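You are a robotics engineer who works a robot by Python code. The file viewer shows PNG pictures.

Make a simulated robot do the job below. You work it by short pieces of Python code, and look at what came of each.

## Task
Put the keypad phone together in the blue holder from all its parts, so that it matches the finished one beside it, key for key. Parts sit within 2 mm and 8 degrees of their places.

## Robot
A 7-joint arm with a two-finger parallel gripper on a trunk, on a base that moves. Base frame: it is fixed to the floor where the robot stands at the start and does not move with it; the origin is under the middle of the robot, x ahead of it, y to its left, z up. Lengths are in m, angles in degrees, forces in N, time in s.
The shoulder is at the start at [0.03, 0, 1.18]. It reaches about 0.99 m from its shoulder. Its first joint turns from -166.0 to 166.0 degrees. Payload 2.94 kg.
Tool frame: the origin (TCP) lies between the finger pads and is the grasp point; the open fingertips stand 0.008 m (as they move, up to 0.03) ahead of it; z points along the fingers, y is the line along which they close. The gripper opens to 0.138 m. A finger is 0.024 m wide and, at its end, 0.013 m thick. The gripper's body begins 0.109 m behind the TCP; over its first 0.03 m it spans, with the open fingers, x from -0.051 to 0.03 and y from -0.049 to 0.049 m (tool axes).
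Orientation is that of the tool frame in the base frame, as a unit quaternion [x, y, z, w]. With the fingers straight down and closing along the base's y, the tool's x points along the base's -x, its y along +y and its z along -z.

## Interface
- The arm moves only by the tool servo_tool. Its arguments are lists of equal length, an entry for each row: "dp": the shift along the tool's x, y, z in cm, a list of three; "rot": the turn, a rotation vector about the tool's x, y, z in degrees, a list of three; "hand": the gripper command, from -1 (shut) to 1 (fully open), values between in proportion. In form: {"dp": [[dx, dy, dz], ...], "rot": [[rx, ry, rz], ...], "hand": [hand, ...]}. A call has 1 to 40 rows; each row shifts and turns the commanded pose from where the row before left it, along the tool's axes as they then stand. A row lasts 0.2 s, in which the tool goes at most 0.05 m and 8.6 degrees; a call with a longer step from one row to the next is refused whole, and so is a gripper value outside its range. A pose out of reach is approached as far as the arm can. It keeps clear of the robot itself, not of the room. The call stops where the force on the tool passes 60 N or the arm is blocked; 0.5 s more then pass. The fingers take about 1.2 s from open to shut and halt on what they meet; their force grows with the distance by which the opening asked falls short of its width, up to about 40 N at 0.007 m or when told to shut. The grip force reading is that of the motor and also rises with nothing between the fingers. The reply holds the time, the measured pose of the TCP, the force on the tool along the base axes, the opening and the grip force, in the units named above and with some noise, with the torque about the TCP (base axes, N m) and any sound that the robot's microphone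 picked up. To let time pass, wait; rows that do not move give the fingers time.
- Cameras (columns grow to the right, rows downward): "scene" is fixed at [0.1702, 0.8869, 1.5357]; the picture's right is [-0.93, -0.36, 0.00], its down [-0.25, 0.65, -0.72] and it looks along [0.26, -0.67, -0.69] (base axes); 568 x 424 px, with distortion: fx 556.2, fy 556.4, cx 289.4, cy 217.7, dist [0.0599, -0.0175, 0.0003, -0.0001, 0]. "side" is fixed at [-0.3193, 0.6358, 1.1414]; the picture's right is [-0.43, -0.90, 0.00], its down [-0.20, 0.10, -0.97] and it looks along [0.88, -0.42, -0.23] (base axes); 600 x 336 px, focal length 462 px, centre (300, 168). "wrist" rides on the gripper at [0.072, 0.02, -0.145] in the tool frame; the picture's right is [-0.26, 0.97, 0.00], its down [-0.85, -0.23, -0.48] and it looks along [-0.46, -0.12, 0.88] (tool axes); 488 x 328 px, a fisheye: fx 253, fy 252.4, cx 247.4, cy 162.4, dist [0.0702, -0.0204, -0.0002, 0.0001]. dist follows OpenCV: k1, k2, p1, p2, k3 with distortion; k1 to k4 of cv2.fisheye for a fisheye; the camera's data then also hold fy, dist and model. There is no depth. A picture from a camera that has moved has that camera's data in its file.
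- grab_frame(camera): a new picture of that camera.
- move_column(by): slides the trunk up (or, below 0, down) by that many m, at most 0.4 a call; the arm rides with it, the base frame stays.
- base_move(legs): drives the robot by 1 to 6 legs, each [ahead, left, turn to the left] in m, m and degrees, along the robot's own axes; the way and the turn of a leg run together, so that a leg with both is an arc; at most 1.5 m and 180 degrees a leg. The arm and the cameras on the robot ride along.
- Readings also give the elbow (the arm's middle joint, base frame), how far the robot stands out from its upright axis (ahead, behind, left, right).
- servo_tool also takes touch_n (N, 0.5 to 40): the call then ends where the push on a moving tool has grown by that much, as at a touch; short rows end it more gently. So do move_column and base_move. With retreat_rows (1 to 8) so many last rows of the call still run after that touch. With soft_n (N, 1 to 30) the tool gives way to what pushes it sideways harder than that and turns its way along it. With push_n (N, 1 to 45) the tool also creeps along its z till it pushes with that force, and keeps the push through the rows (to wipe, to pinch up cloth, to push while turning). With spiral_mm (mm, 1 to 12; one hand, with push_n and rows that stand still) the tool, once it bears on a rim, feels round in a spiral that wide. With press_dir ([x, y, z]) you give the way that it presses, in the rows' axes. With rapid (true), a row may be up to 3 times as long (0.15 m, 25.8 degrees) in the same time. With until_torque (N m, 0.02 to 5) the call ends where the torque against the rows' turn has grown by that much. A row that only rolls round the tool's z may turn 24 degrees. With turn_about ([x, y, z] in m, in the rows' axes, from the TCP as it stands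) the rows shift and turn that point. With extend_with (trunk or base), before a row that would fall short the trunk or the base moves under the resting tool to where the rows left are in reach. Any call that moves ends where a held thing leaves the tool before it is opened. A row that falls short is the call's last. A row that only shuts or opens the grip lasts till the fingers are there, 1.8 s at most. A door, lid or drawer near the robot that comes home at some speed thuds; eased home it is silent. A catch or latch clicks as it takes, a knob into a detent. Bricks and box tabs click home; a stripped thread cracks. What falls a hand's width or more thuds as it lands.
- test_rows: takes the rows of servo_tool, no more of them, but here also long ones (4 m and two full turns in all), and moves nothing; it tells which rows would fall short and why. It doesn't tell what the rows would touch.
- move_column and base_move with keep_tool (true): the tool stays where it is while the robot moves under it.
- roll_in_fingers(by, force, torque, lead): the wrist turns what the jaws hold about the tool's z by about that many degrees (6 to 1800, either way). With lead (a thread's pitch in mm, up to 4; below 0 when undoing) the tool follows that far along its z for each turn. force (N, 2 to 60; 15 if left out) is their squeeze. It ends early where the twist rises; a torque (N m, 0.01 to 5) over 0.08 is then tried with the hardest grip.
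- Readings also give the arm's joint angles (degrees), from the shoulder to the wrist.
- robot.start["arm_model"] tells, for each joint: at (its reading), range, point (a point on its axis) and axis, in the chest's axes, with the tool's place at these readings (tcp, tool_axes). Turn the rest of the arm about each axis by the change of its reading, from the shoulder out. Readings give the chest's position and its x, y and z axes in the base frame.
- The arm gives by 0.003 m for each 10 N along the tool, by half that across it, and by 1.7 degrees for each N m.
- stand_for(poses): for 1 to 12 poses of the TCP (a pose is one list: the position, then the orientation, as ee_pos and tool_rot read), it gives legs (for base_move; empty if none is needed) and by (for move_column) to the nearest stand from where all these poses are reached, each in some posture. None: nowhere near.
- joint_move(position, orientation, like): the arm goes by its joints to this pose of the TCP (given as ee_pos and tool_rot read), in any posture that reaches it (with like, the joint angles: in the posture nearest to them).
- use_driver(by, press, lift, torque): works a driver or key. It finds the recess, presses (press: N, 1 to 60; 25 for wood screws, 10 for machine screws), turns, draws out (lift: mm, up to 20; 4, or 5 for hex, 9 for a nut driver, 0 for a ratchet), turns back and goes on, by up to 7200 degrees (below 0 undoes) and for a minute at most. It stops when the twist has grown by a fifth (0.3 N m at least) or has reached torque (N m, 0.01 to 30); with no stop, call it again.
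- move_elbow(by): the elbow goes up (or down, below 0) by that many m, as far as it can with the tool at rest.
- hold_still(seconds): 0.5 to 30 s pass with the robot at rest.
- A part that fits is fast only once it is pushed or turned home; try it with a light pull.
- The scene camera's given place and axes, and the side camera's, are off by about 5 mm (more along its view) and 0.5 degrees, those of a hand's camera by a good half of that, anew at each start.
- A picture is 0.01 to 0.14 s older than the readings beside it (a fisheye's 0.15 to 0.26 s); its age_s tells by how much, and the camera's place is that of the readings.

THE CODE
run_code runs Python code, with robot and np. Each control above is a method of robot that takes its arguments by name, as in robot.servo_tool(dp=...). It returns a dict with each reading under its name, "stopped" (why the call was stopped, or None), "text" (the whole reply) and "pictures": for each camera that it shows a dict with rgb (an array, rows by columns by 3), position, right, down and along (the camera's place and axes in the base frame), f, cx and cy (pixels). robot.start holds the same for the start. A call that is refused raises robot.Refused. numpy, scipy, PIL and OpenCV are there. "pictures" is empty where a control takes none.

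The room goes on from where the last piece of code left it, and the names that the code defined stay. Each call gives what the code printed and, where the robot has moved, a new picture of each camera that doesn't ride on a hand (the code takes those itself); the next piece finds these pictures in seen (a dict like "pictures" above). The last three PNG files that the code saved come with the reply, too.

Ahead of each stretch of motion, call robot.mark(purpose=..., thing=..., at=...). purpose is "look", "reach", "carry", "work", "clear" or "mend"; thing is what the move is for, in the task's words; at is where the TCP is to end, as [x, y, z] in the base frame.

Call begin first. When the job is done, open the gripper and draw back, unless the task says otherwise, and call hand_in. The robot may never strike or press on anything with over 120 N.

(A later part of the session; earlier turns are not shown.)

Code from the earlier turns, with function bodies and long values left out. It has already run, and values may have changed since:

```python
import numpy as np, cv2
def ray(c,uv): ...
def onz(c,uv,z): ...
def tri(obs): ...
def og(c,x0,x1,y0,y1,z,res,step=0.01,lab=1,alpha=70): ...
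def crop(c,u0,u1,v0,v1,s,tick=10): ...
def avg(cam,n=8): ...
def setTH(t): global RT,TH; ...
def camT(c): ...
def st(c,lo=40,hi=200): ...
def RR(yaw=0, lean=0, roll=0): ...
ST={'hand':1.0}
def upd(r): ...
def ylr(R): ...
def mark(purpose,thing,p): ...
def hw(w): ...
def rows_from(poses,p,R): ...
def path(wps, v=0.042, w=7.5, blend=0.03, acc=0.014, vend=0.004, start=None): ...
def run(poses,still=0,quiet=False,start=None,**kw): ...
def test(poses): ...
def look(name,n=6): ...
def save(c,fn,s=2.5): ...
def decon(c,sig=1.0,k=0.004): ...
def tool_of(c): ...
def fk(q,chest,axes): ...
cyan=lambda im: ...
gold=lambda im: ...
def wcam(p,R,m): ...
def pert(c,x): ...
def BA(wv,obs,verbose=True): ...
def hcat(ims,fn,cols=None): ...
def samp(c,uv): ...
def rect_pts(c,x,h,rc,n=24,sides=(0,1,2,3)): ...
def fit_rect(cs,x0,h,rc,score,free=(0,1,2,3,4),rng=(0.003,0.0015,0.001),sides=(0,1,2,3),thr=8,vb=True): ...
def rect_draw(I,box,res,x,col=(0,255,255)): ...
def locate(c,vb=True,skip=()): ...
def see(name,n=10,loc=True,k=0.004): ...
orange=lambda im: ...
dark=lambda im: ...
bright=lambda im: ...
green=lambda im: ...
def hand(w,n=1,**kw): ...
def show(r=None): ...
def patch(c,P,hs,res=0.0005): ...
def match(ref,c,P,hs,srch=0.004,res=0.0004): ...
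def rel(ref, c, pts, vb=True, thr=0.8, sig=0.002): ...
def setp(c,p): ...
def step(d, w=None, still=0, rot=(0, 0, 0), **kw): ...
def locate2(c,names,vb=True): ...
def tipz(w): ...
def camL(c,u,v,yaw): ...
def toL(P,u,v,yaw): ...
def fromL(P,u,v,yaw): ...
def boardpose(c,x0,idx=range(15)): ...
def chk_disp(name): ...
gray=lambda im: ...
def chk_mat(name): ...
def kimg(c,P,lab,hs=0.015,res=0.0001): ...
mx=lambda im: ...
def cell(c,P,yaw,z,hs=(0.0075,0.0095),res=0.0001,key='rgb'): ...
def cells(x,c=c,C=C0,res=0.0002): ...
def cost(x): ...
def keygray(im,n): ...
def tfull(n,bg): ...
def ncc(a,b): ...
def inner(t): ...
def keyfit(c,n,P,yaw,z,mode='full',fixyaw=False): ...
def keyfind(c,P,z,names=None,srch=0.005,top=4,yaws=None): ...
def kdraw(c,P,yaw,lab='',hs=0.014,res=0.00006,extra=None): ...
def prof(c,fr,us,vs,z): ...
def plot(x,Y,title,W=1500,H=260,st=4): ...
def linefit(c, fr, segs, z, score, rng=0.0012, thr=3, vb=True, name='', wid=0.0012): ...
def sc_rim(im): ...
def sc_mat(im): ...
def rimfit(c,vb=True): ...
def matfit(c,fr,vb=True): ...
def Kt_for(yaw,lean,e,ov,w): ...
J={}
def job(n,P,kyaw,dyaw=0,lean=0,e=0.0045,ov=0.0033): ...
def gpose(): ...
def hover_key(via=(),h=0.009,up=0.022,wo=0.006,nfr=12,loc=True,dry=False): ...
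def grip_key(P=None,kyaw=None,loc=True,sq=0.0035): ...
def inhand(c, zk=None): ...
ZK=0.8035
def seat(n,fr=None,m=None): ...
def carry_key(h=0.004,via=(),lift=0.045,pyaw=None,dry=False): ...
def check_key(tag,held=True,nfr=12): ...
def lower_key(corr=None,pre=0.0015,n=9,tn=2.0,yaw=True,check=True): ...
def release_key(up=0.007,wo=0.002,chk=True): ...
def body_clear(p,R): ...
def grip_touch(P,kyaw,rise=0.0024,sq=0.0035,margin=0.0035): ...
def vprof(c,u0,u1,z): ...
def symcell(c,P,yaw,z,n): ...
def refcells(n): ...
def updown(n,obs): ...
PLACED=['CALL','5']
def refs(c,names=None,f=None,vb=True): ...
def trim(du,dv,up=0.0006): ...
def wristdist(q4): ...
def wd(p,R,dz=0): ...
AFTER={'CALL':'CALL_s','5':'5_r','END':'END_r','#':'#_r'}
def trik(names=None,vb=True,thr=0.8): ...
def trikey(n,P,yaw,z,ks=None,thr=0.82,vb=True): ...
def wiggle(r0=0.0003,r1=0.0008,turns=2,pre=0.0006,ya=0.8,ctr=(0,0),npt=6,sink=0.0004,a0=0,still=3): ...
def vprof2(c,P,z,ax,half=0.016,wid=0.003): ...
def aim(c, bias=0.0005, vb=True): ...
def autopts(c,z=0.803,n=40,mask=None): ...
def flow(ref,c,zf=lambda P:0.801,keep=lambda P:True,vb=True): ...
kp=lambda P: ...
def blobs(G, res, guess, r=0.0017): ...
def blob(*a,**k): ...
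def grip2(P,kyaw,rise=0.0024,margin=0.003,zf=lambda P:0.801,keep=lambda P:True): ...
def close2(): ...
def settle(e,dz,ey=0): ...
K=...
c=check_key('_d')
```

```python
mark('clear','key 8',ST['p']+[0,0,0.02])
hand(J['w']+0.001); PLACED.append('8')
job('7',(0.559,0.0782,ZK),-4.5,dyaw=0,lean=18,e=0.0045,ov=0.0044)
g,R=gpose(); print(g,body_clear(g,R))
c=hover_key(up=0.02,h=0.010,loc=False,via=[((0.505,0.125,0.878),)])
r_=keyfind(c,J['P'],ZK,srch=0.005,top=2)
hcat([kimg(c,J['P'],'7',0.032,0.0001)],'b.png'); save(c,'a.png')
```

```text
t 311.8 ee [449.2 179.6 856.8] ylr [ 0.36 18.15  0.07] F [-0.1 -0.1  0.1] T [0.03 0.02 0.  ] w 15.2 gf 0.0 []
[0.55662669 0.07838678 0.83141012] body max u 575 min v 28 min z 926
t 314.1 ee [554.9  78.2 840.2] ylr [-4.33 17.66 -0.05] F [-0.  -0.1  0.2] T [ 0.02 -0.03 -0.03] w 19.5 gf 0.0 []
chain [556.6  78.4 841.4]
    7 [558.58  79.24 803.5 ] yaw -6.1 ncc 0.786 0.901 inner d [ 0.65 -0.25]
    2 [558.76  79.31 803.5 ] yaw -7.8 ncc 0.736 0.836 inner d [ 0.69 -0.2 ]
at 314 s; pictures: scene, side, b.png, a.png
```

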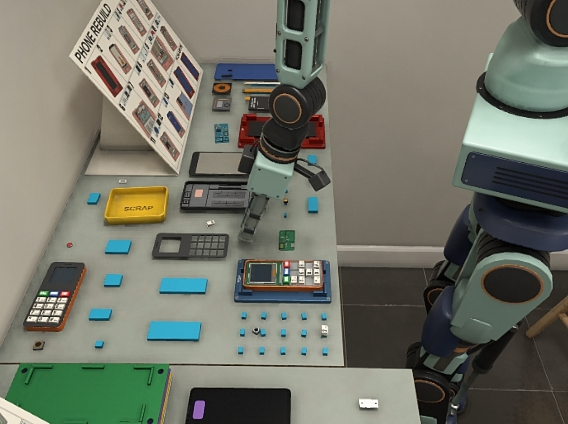

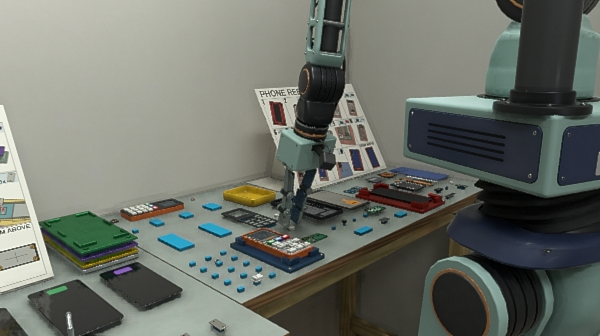

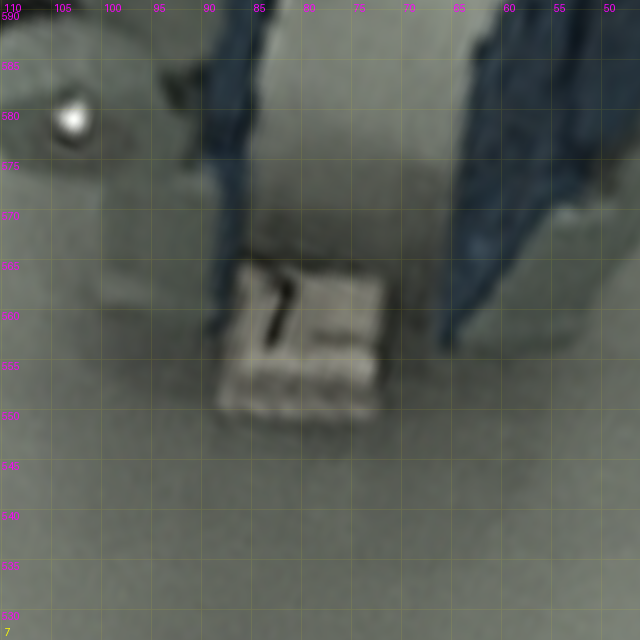

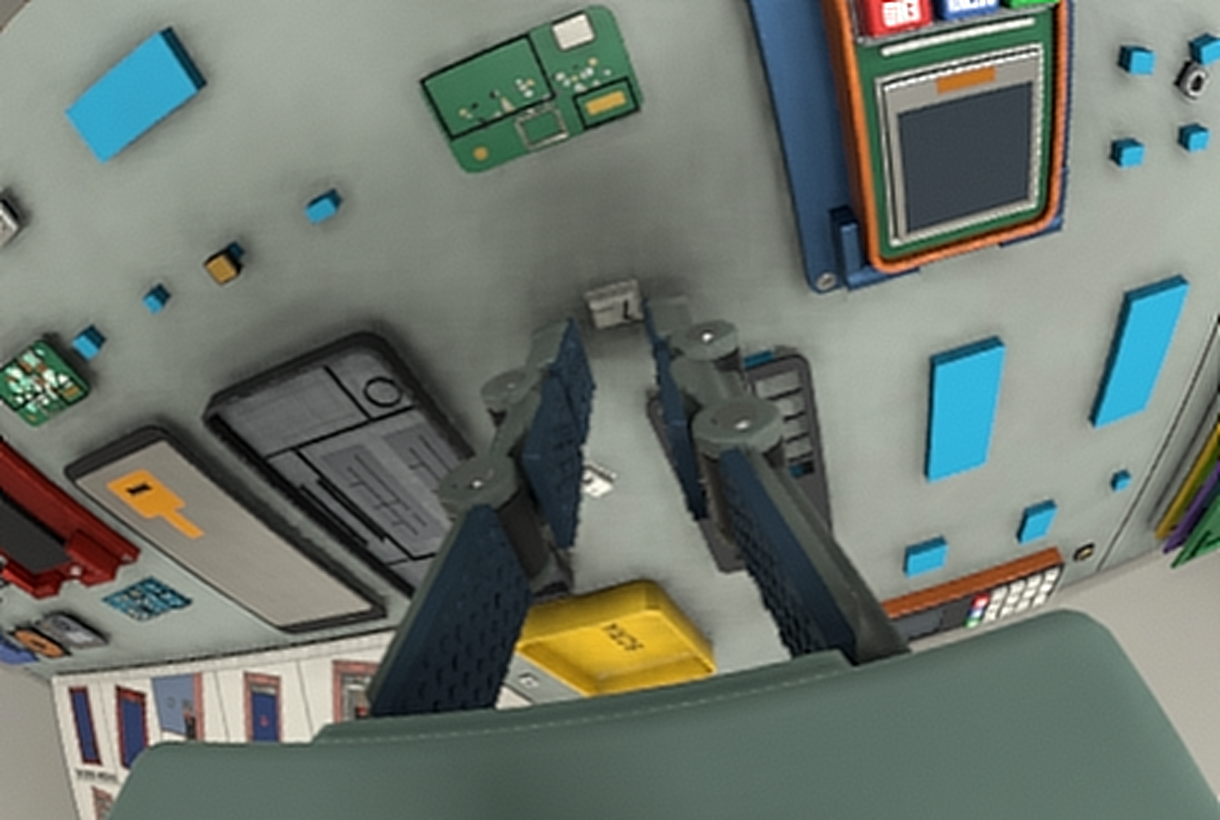

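```python
Q,y=np.array(r_[0][2]),r_[0][3]
J['lean']=0; J['e']=0.0068
c=grip2(Q+[0.0004,-0.0002,0],-5.5,rise=0.0025,zf=lambda P:0.82 if (0.15<P[1]<0.21 and P[0]<0.565) else 0.801,keep=lambda P:P[0]>0.42)
```

```text
t 316.7 ee [563.9  77.7 828.8] ylr [-5.34  0.11 -0.02] F [-0.2  0.1  0.1] T [0.02 0.03 0.  ] w 19.5 gf 0.1 ['stopped in row 3: the force on the tool changed by as much as was asked; the commanded pose now lies on the ro']
touch: ee z 828.8 model z 828.1
remaining [-2.04  0.36  2.04] yaw -6.3 ncc 0.72 0.90
t 317.5 ee [562.8  78.8 831.6] ylr [-5.34  0.13  0.1 ] F [-0.   0.3 -0.1] T [ 0.    0.01 -0.01] w 19.5 gf 0.2 []
   flow n 78 tool - ref [-1.78 -0.1   2.66] by ee [-1.1   1.05  2.8 ] medres 0.05
t 318.4 ee [563.5  78.4 833.7] ylr [-5.34  0.13  0.1 ] F [-0.2  0.2  2.3] T [ 0.05  0.07 -0.02] w 12.7 gf 9.0 []
t 318.9 ee [563.5  78.5 833.7] ylr [-5.34  0.13  0.1 ] F [-0.6 -0.2  5.2] T [0.03 0.03 0.  ] w 12.7 gf 8.7 []
   flow n 78 tool - ref [-2.09 -0.03  4.57] by ee [-0.35  0.77  4.9 ] medres 0.07
in hand [ 4.79  0.05 29.11] planned [ 5.2  -0.   26.57] full-fit d [-0.18  0.08] dyaw 1.2 ncc 0.38 0.67
at 319 s; pictures: scene, side, a.png
```

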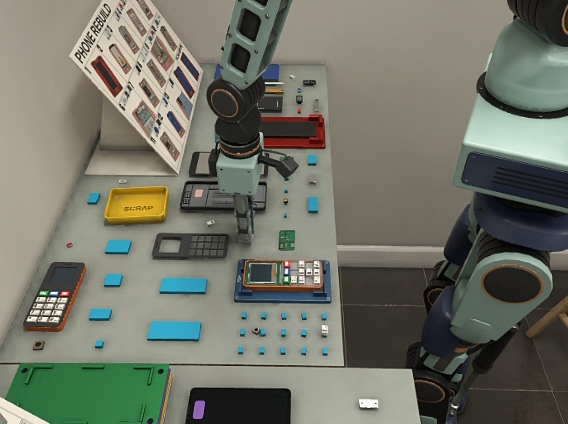

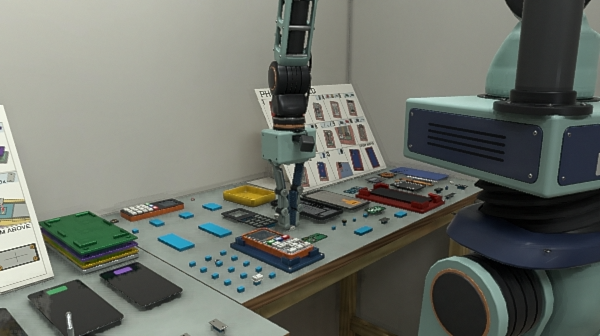

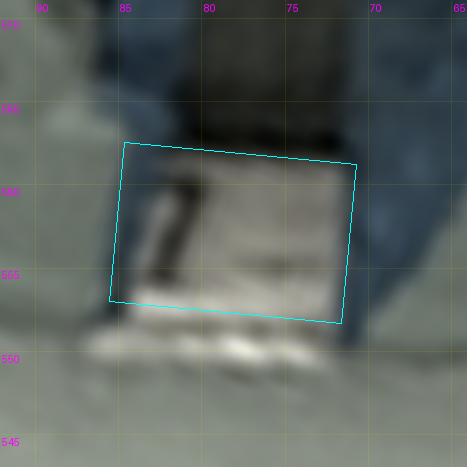

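```python
mark('mend','key 7',gpose()[0])
ct,zf,keep=J['fl']
step([[0,0,-0.0004],[0,0,-0.0005]],w=0.0185,still=3)
c=see('7_u',6,loc=False); p2=flow(ct,c,zf,keep); up=p2[2]-ct['tp'][2]
if 0.0009<up<0.00215: c=close2()
```

```text
t 320.7 ee [563.5  79.2 832.1] ylr [-5.34  0.13  0.1 ] F [-0.1  0.1  0.1] T [ 0.01 -0.03 -0.02] w 18.8 gf 0.0 []
   flow n 78 tool - ref [-2.19 -0.01  2.51] by ee [-0.39  1.53  3.3 ] medres 0.06
at 321 s; pictures: scene, side
```

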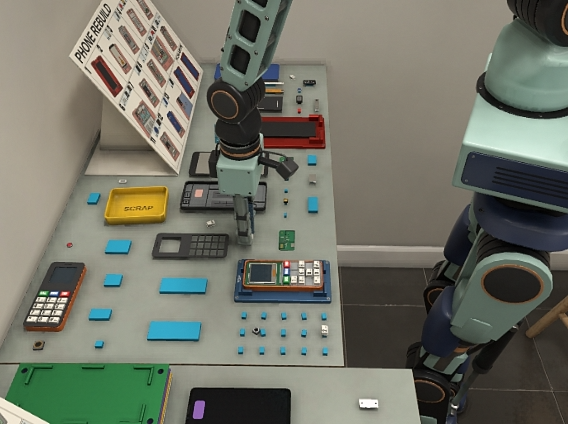

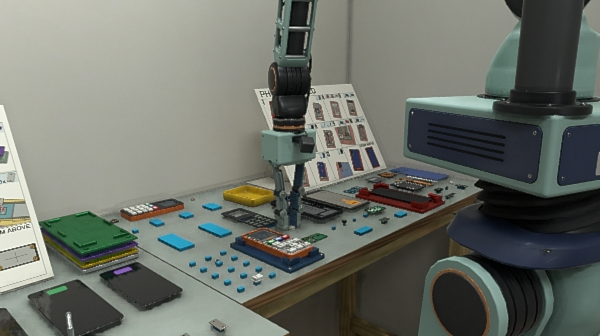

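```python
step([[0,0,-0.0008]],still=3)
c=see('7_u',6,loc=False); p2=flow(ct,c,zf,keep); up=p2[2]-ct['tp'][2]
if 0.0007<up<0.002: c=close2()
```

```text
t 321.6 ee [562.2  77.7 829.8] ylr [-5.34  0.13  0.1 ] F [ 0.2 -0.2  0. ] T [-0.01 -0.04 -0.01] w 18.8 gf 0.0 []
   flow n 78 tool - ref [-2.17 -0.01  1.5 ] by ee [-1.62 -0.04  1.  ] medres 0.05
t 322.4 ee [562.2  77.7 829.9] ylr [-5.34  0.13  0.1 ] F [0.1 0.2 0.3] T [ 0.01 -0.03  0.  ] w 13.9 gf 16.1 []
t 322.9 ee [562.2  77.7 830. ] ylr [-5.34  0.13  0.1 ] F [-0.2  0.1 -0.1] T [ 0.    0.01 -0.02] w 13.9 gf 16.5 []
   flow n 78 tool - ref [-2.16 -0.01  1.61] by ee [-1.62 -0.04  1.2 ] medres 0.06
in hand [ 4.93 -0.24 26.15] planned [ 4.79  0.   29.11] full-fit d [-0.36  0.03] dyaw -1.2 ncc 0.59 0.77
at 323 s; pictures: scene, side, a.png
```

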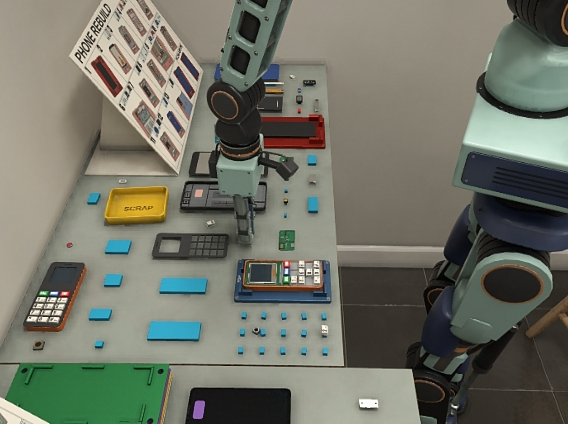

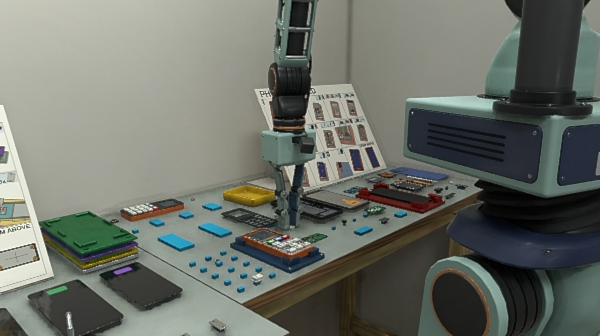

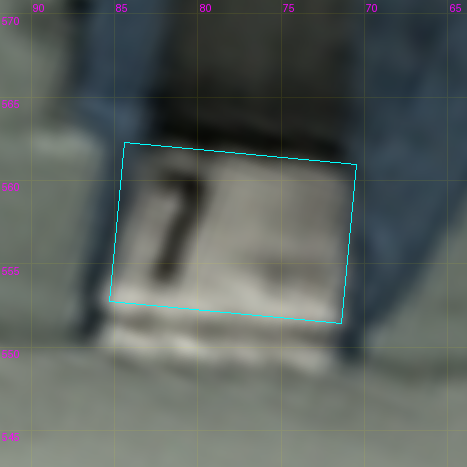

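```python
c=carry_key(h=0.0095,lift=0.047)
e=aim(c,bias=0.0005); o=refs(c); save(c,'a.png')
```

```text
t 325.4 ee [456.4 194.8 861.9] ylr [ 0.22 -0.07  0.25] F [ 0.2  0.4 -0.2] T [-0.01  0.    0.01] w 13.9 gf 16.6 []
locate n 12 tool [457.59 194.59 861.5 ] -ee [ 1.15 -0.21 -0.4 ] ylr [0.21 0.01 0.26] medres 0.06
rim [493.5  179.08   0.72] n [(10, 0.09), (7, 0.04)]
mat [463.6  178.31   0.72] n [(0, None), (0, None)]
   mat in rim [-29.9  -0.4] 0.0
in hand [ 4.8  -0.23 26.15] planned [ 4.93 -0.   26.15] full-fit d [-0.88 -0.02] dyaw -3.9 ncc 0.42 0.81
   key - seat (by mat) [ 1.98 -0.68  9.65] (by rim) [ 1.98 -0.68  9.65] yaw -0.51
in hand [ 4.8  -0.23 26.15] planned [ 4.93 -0.   26.15] full-fit d [-0.88 -0.02] dyaw -3.9 ncc 0.42 0.81
   AIM refs 3 mat [-0.17 -0.05] rot -0.02 | key - pocket [ 1.95 -0.45] height 9.03 yaw -0.49
   refs {'#': ((0.06, -0.37), 0.95), '4': ((0.83, -0.54), 0.72), '*': ((0.1, -0.31), 0.92), '0': ((0.29, -0.1), 0.95)}
at 325 s; pictures: scene, side, b.png, a.png
```

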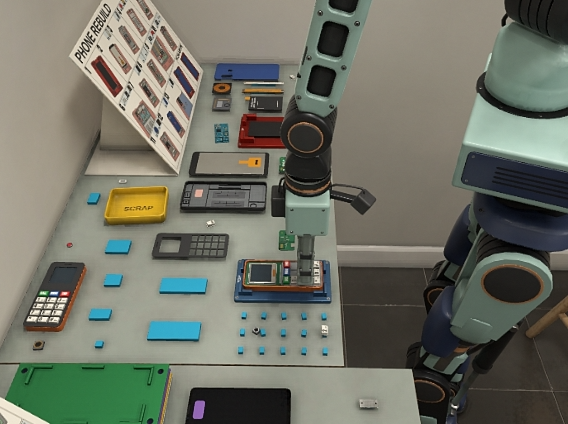

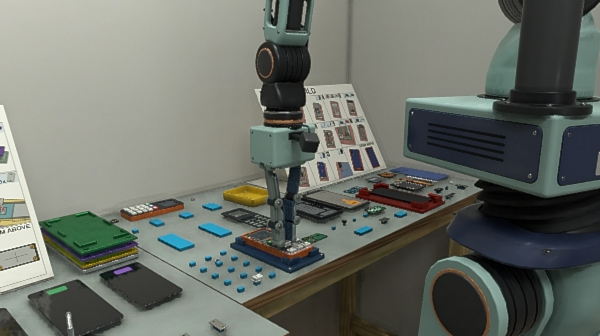

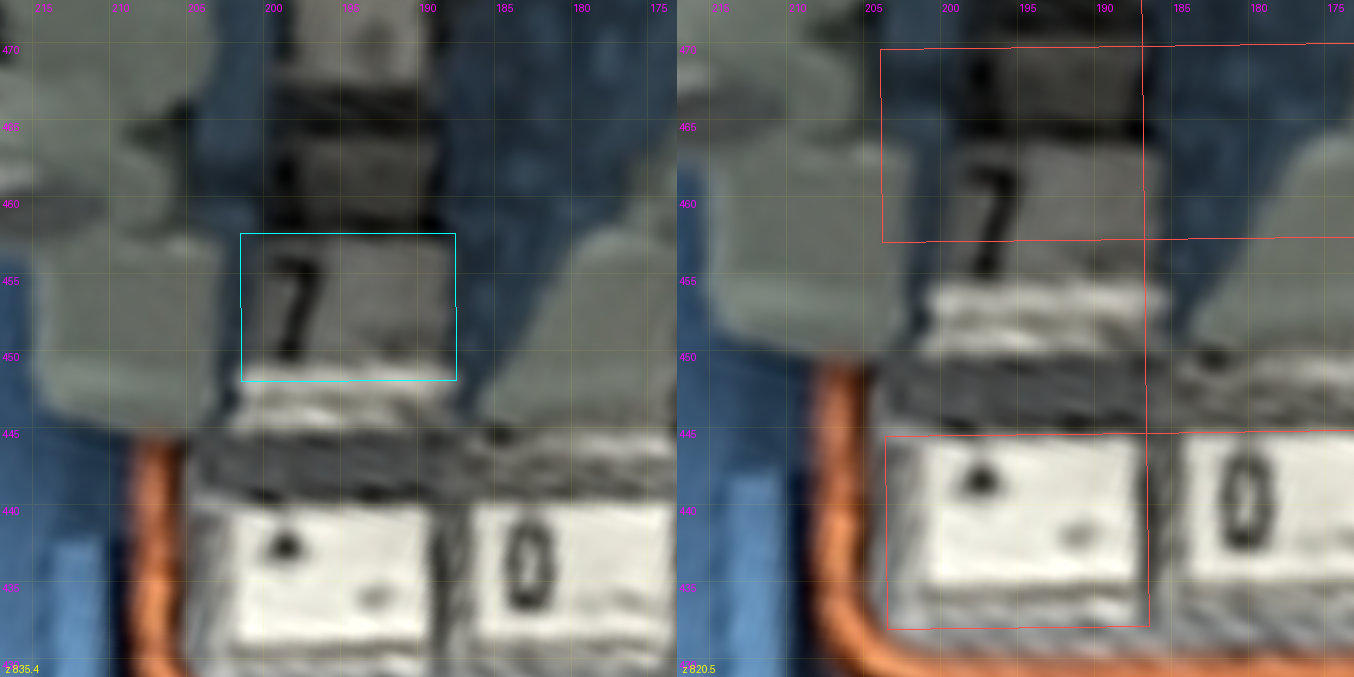

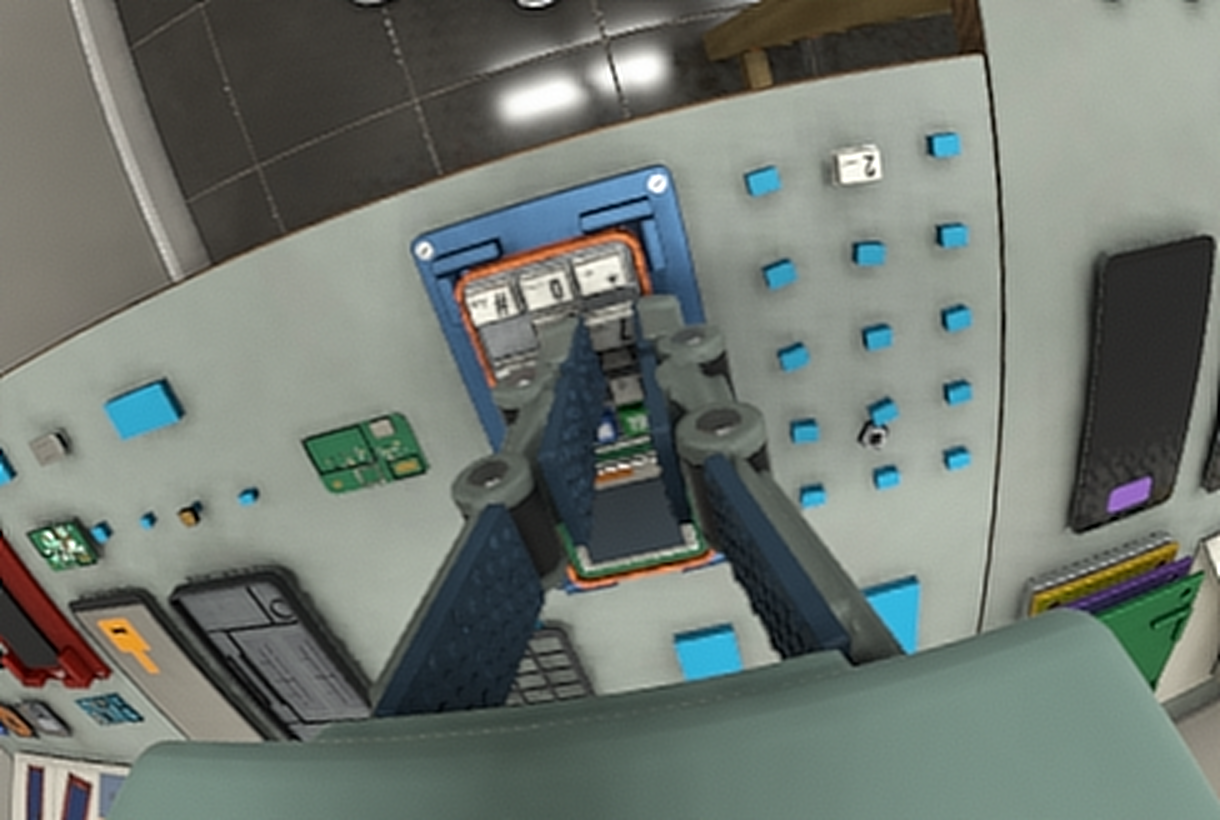

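```python
settle([0.00175,-0.0004],-0.0044,J['ey'])
c=check_key('_p2'); e=aim(c,bias=0.0005); print('tips',(c['tp'][2]-tipz(c['w']))*1000); refs(c)
```

```text
t 326.7 ee [454.9 195.6 858. ] ylr [ 0.69 -0.04 -0.23] F [-0.5 -0.1  0.1] T [-0.01  0.01  0.01] w 13.9 gf 16.4 []
locate n 12 tool [456.22 195.14 857.91] -ee [ 1.31 -0.45 -0.09] ylr [ 0.75 -0.12 -0.24] medres 0.1
rim [4.9364e+02 1.7863e+02 2.8000e-01] n [(9, 0.12), (8, 0.08)]
mat [4.6370e+02 1.7809e+02 2.7000e-01] n [(1, 0.0), (0, None)]
   mat in rim [-29.95  -0.4 ] -0.0
in hand [ 4.83 -0.22 26.15] planned [ 4.93 -0.   26.15] full-fit d [-0.76 -0.02] dyaw -3.5 ncc 0.47 0.83
   key - seat (by mat) [ 0.31 -0.29  6.07] (by rim) [ 0.26 -0.29  6.07] yaw 0.48
in hand [ 4.83 -0.22 26.15] planned [ 4.93 -0.   26.15] full-fit d [-0.76 -0.02] dyaw -3.5 ncc 0.47 0.83
   AIM refs 3 mat [-0.21 -0.09] rot 0.10 | key - pocket [0.3  0.01] height 5.45 yaw 0.38
tips 827.83878125229
   refs {'CALL': ((0.12, -2.76), 0.7), '#': ((0.17, -0.56), 0.95), '4': ((0.29, -0.19), 0.84), '*': ((-0.04, -0.35), 0.92), '0': ((0.23, -0.18), 0.94)}
at 327 s; pictures: scene, side, b.png
```

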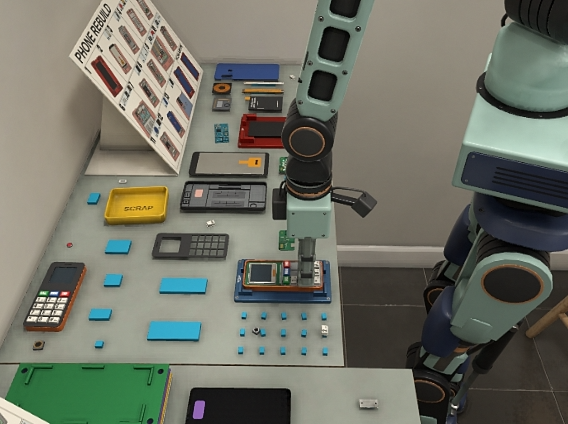

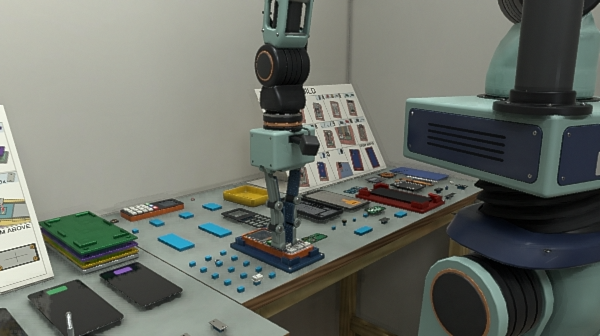

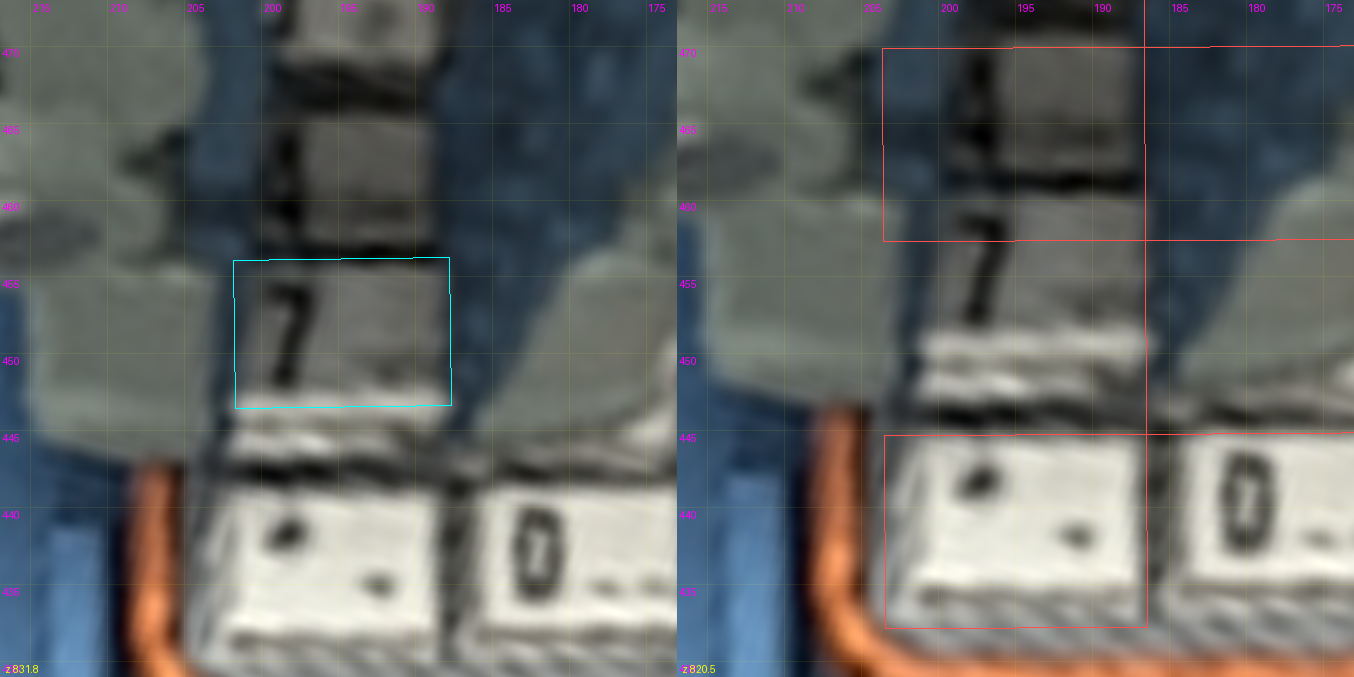

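```python
step([[-0.00015,0,-0.0007]]+[[0,0,-0.0006]]*6,touch_n=1.5)
c=check_key('_d'); e=aim(c,bias=0.0005); print('tips',(c['tp'][2]-tipz(c['w']))*1000); refs(c)
```

```text
t 328.0 ee [454.4 195.8 857.5] ylr [ 0.69 -0.04 -0.23] F [-0.1  0.3  1. ] T [-0.   -0.03  0.04] w 13.9 gf 16.4 ['stopped in row 4: the force on the tool changed by as much as was asked; the commanded pose now lies on the ro']
locate n 12 tool [456.02 195.32 856.52] -ee [ 1.66 -0.48 -0.98] ylr [ 0.68 -0.08 -0.28] medres 0.06
rim [4.9319e+02 1.7881e+02 3.5000e-01] n [(10, 0.23), (8, 0.09)]
mat [4.6329e+02 1.7823e+02 3.5000e-01] n [(0, None), (0, None)]
   mat in rim [-29.9  -0.4] 0.0
in hand [ 4.83 -0.22 26.15] planned [ 4.93 -0.   26.15] full-fit d [-0.67 -0.06] dyaw -4.4 ncc 0.48 0.82
   key - seat (by mat) [ 0.55 -0.24  4.68] (by rim) [ 0.55 -0.24  4.68] yaw 0.33
in hand [ 4.83 -0.22 26.15] planned [ 4.93 -0.   26.15] full-fit d [-0.67 -0.06] dyaw -4.4 ncc 0.48 0.82
   AIM refs 3 mat [ 0.05 -0.08] rot 0.07 | key - pocket [0.33 0.04] height 4.06 yaw 0.26
tips 826.4545927474711
   refs {'CALL': ((0.39, -3.01), 0.73), '#': ((0.41, -0.5), 0.96), '4': ((0.47, -0.27), 0.81), '*': ((0.26, -0.34), 0.93), '0': ((0.48, -0.2), 0.96)}
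at 328 s; pictures: scene, side, b.png
```

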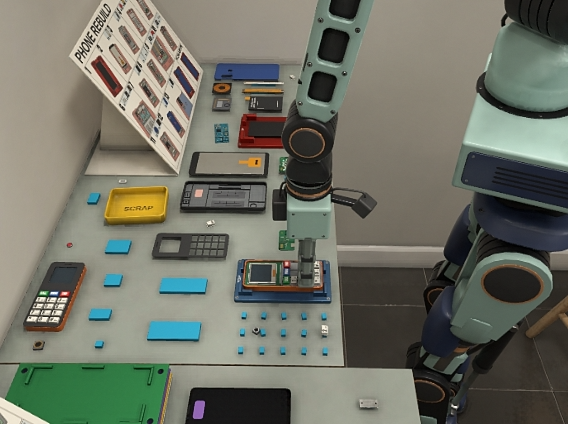

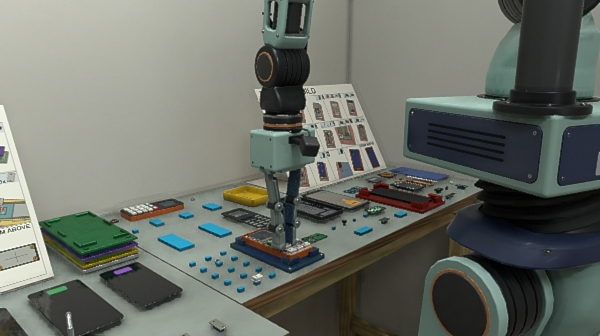

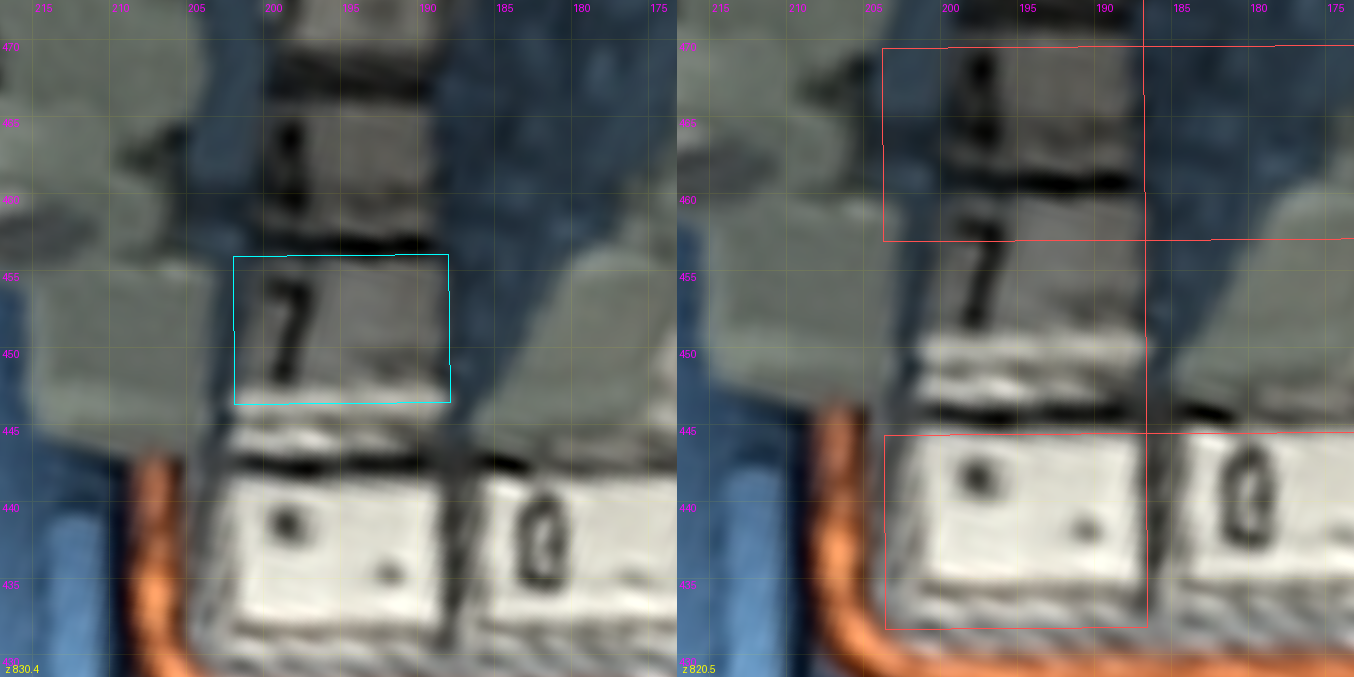

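```python
step([[-0.00035,0,0.0003]],still=3)
c=check_key('_d2'); e=aim(c,bias=0.0005); print('tips',(c['tp'][2]-tipz(c['w']))*1000)
```

```text
t 328.9 ee [455.5 196.5 857.4] ylr [ 0.69 -0.04 -0.23] F [0.3 0.1 0.3] T [-0.03  0.01 -0.03] w 13.9 gf 16.0 []
locate n 12 tool [456.   195.31 857.48] -ee [ 0.51 -1.23  0.08] ylr [ 0.65 -0.11 -0.26] medres 0.07
rim [4.9310e+02 1.7876e+02 2.5000e-01] n [(9, 0.37), (8, 0.05)]
mat [4.6509e+02 1.7824e+02 2.4000e-01] n [(1, 0.0), (0, None)]
   mat in rim [-28.01  -0.4 ] -0.01
in hand [ 4.81 -0.25 26.15] planned [ 4.93 -0.   26.15] full-fit d [-0.75  0.01] dyaw -3.6 ncc 0.47 0.83
   key - seat (by mat) [-1.3  -0.29  5.64] (by rim) [ 0.59 -0.28  5.64] yaw 0.41
in hand [ 4.81 -0.25 26.15] planned [ 4.93 -0.   26.15] full-fit d [-0.75  0.01] dyaw -3.6 ncc 0.47 0.83
   AIM refs 3 mat [ 0.16 -0.11] rot 0.07 | key - pocket [0.27 0.06] height 5.02 yaw 0.32
tips 827.4095273907201
at 329 s; pictures: scene, side, b.png
```

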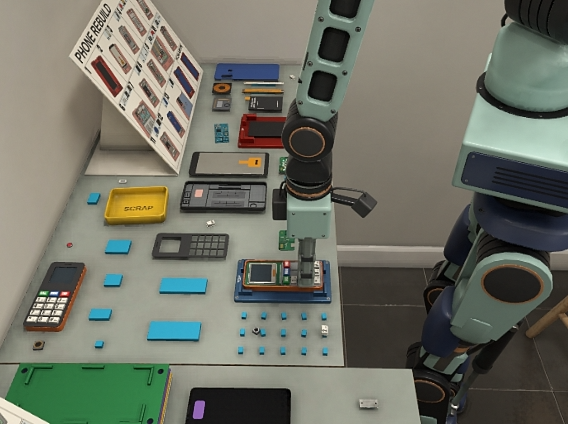

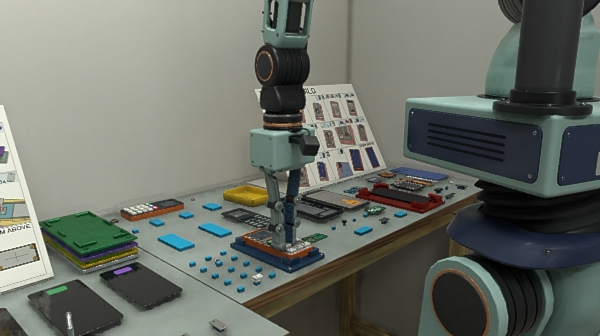

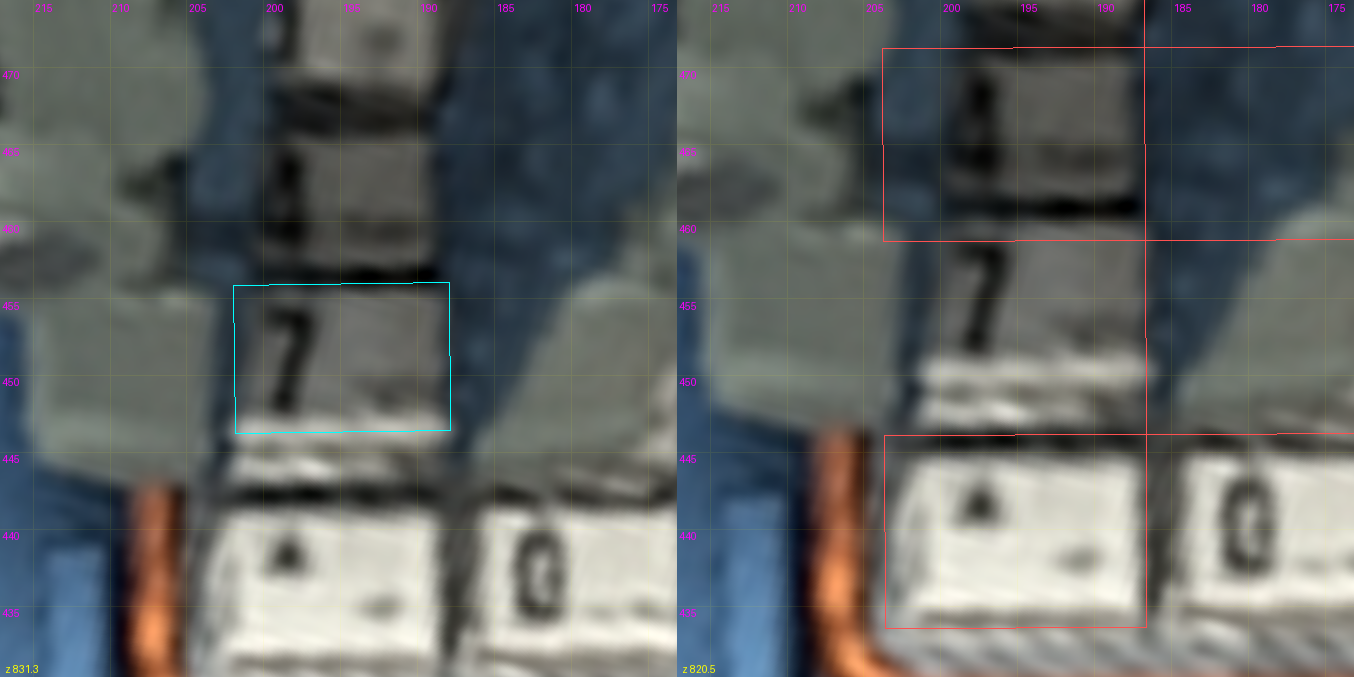

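```python
step([[-0.0003,0,-0.0005],[0,0,-0.0005],[0,0,-0.0005],[0,0,-0.0005]],touch_n=1.5)
c=check_key('_d3'); e=aim(c,bias=0.0005); print('tips',(c['tp'][2]-tipz(c['w']))*1000)
```

```text
t 330.4 ee [454.4 196.8 856.9] ylr [ 0.69 -0.04 -0.23] F [ 1.  -0.6 -0.9] T [0.   0.   0.02] w 13.9 gf 15.9 ['stopped in row 4: the force on the tool changed by as much as was asked; the commanded pose now lies on the ro']
locate n 12 tool [455.94 195.28 856.02] -ee [ 1.51 -1.56 -0.88] ylr [ 0.71  0.03 -0.15] medres 0.07
rim [492.94 179.25   0.63] n [(10, 0.35), (8, 0.11)]
mat [463.   178.52   0.63] n [(1, 0.0), (0, None)]
   mat in rim [-29.95  -0.4 ] -0.0
in hand [ 4.85 -0.22 26.15] planned [ 4.93 -0.   26.15] full-fit d [-0.61 -0.04] dyaw -4.0 ncc 0.49 0.83
   key - seat (by mat) [ 0.87 -0.45  4.17] (by rim) [ 0.82 -0.45  4.17] yaw 0.08
in hand [ 4.85 -0.22 26.15] planned [ 4.93 -0.   26.15] full-fit d [-0.61 -0.04] dyaw -4.0 ncc 0.49 0.83
   AIM refs 3 mat [ 0.25 -0.16] rot -0.02 | key - pocket [ 0.38 -0.11] height 3.55 yaw 0.09
tips 825.9546016623782
at 330 s; pictures: scene, side, b.png
```

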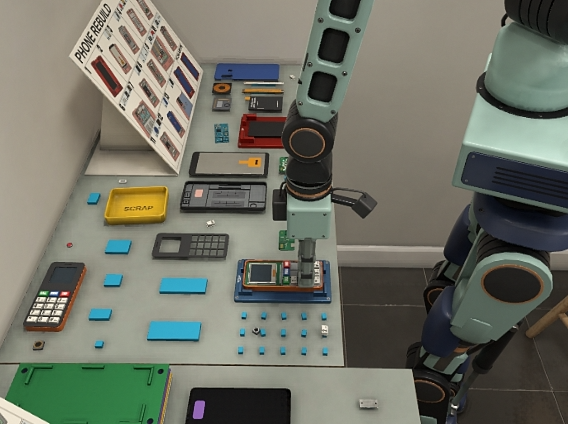

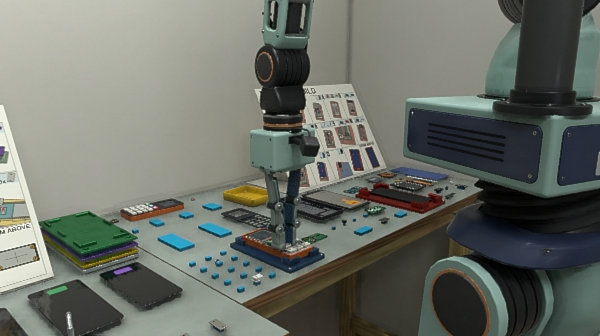

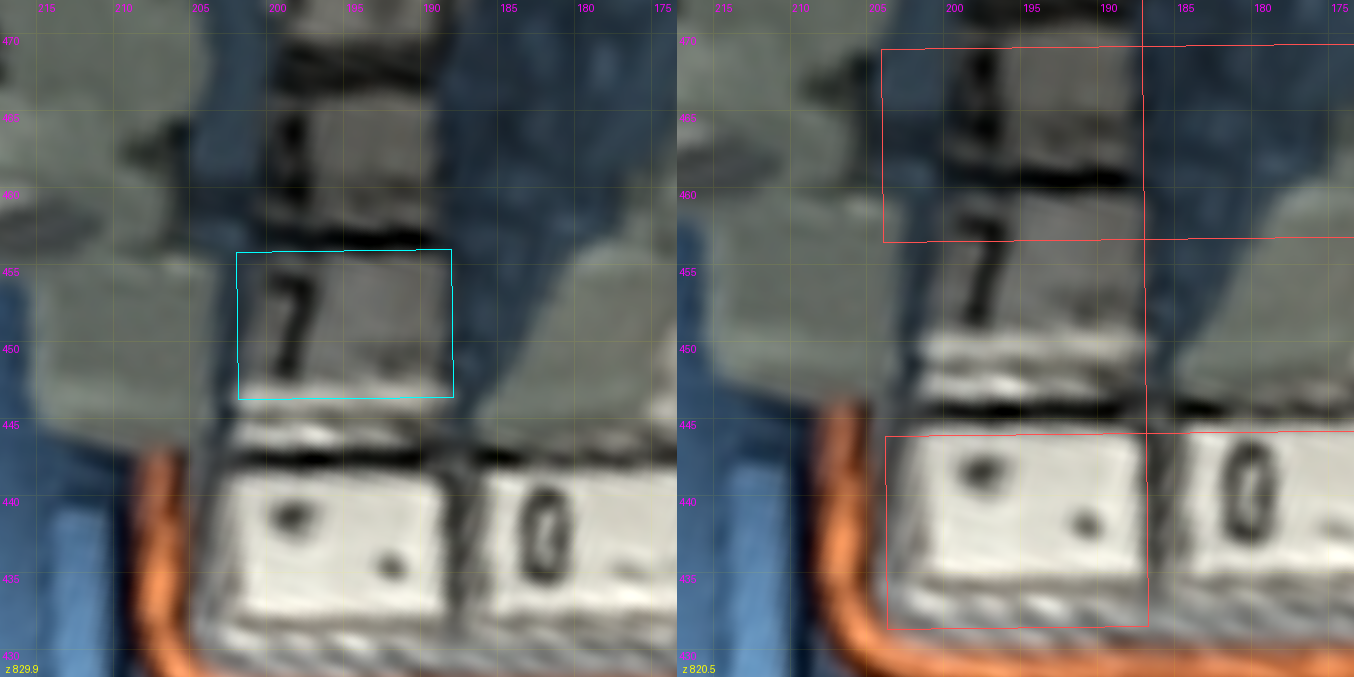

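```python
mark('clear','key 7',ST['p']+[0,0,0.014])
hand(0.0144); step([0,0,0],still=1)
c=see('7_o',10); o=refs(c,names=['7','0','*','#','4'])
og(c,0.425,0.485,0.165,0.215,0.8268,0.00008,step=0.005,alpha=25).save('a.png')
```

```text
t 331.4 ee [455.4 196.9 858.4] ylr [ 0.69 -0.04 -0.23] F [-0.2 -0.2  0.3] T [-0.02  0.02 -0.01] w 14.6 gf 0.0 []
t 331.8 ee [455.4 196.9 858.4] ylr [ 0.69 -0.04 -0.23] F [-0.2  0.3  0.1] T [-0.05 -0.01 -0.03] w 14.6 gf 0.0 []
locate n 12 tool [455.92 195.18 857.52] -ee [ 0.51 -1.72 -0.88] ylr [ 0.73 -0.07 -0.17] medres 0.07
   refs {'7': ((0.39, -0.16), 0.86), '0': ((0.47, 0.04), 0.95), '*': ((0.22, -0.13), 0.94), '#': ((0.26, -0.24), 0.95), '4': ((0.33, -0.03), 0.82)}
at 332 s; pictures: scene, side, a.png
```

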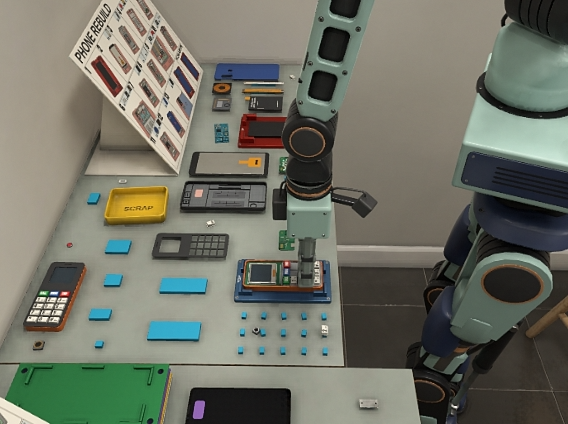

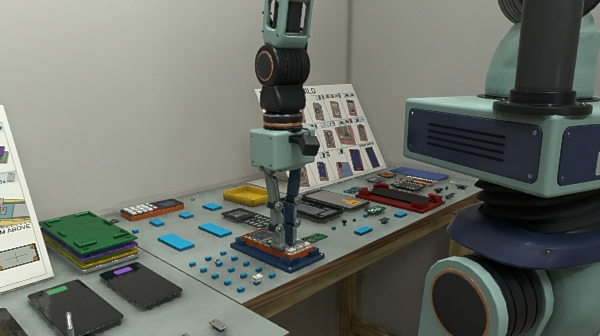

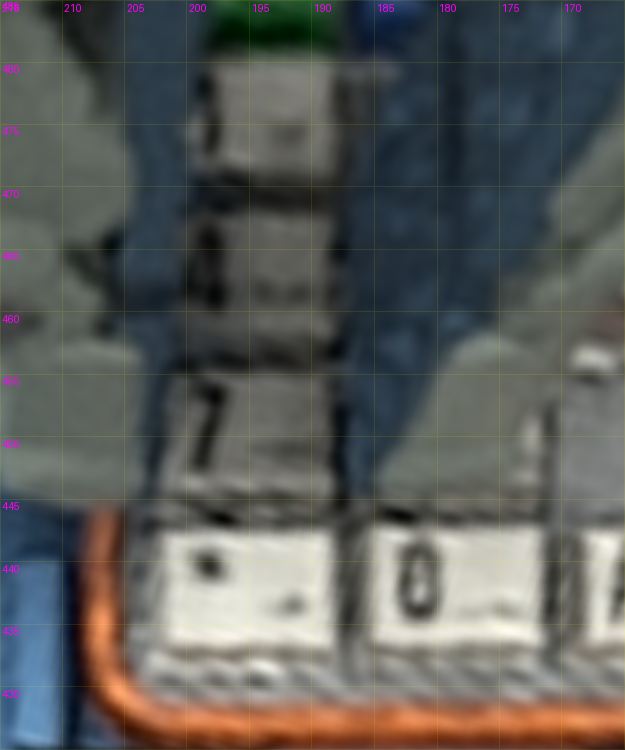

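```python
PLACED.append('7'); AFTER['7']='7_o'; AFTER['8']='7_p'
job('9',(0.6345,0.0435,ZK),116.5,dyaw=-180,lean=0,e=0.0075,ov=0.004)
c=hover_key(up=0.02,h=0.012,wo=0.005,loc=False,via=[((0.55,0.12,0.880),RR(-32,0))])
r_=keyfind(c,J['P'],ZK,srch=0.005,top=3)
hcat([kimg(c,J['P'],'9',0.032,0.0001)],'b.png'); save(c,'a.png')
```

```text
t 335.1 ee [635.8  41.3 841. ] ylr [-63.47  -0.08   0.21] F [ 0.4  0.1 -0.2] T [ 0.05 -0.02  0.  ] w 19.5 gf 0.2 []
chain [636.5  39.5 841.6]
    0 [633.13  44.13 803.5 ] yaw 120.2 ncc 0.767 0.886 inner d [-0.02 -0.3 ]
    8 [633.18  44.06 803.5 ] yaw 120.7 ncc 0.755 0.880 inner d [ 0.07 -0.39]
    9 [633.06  43.99 803.5 ] yaw 119.9 ncc 0.748 0.884 inner d [-0.02 -0.35]
at 335 s; pictures: scene, side, b.png, a.png
```

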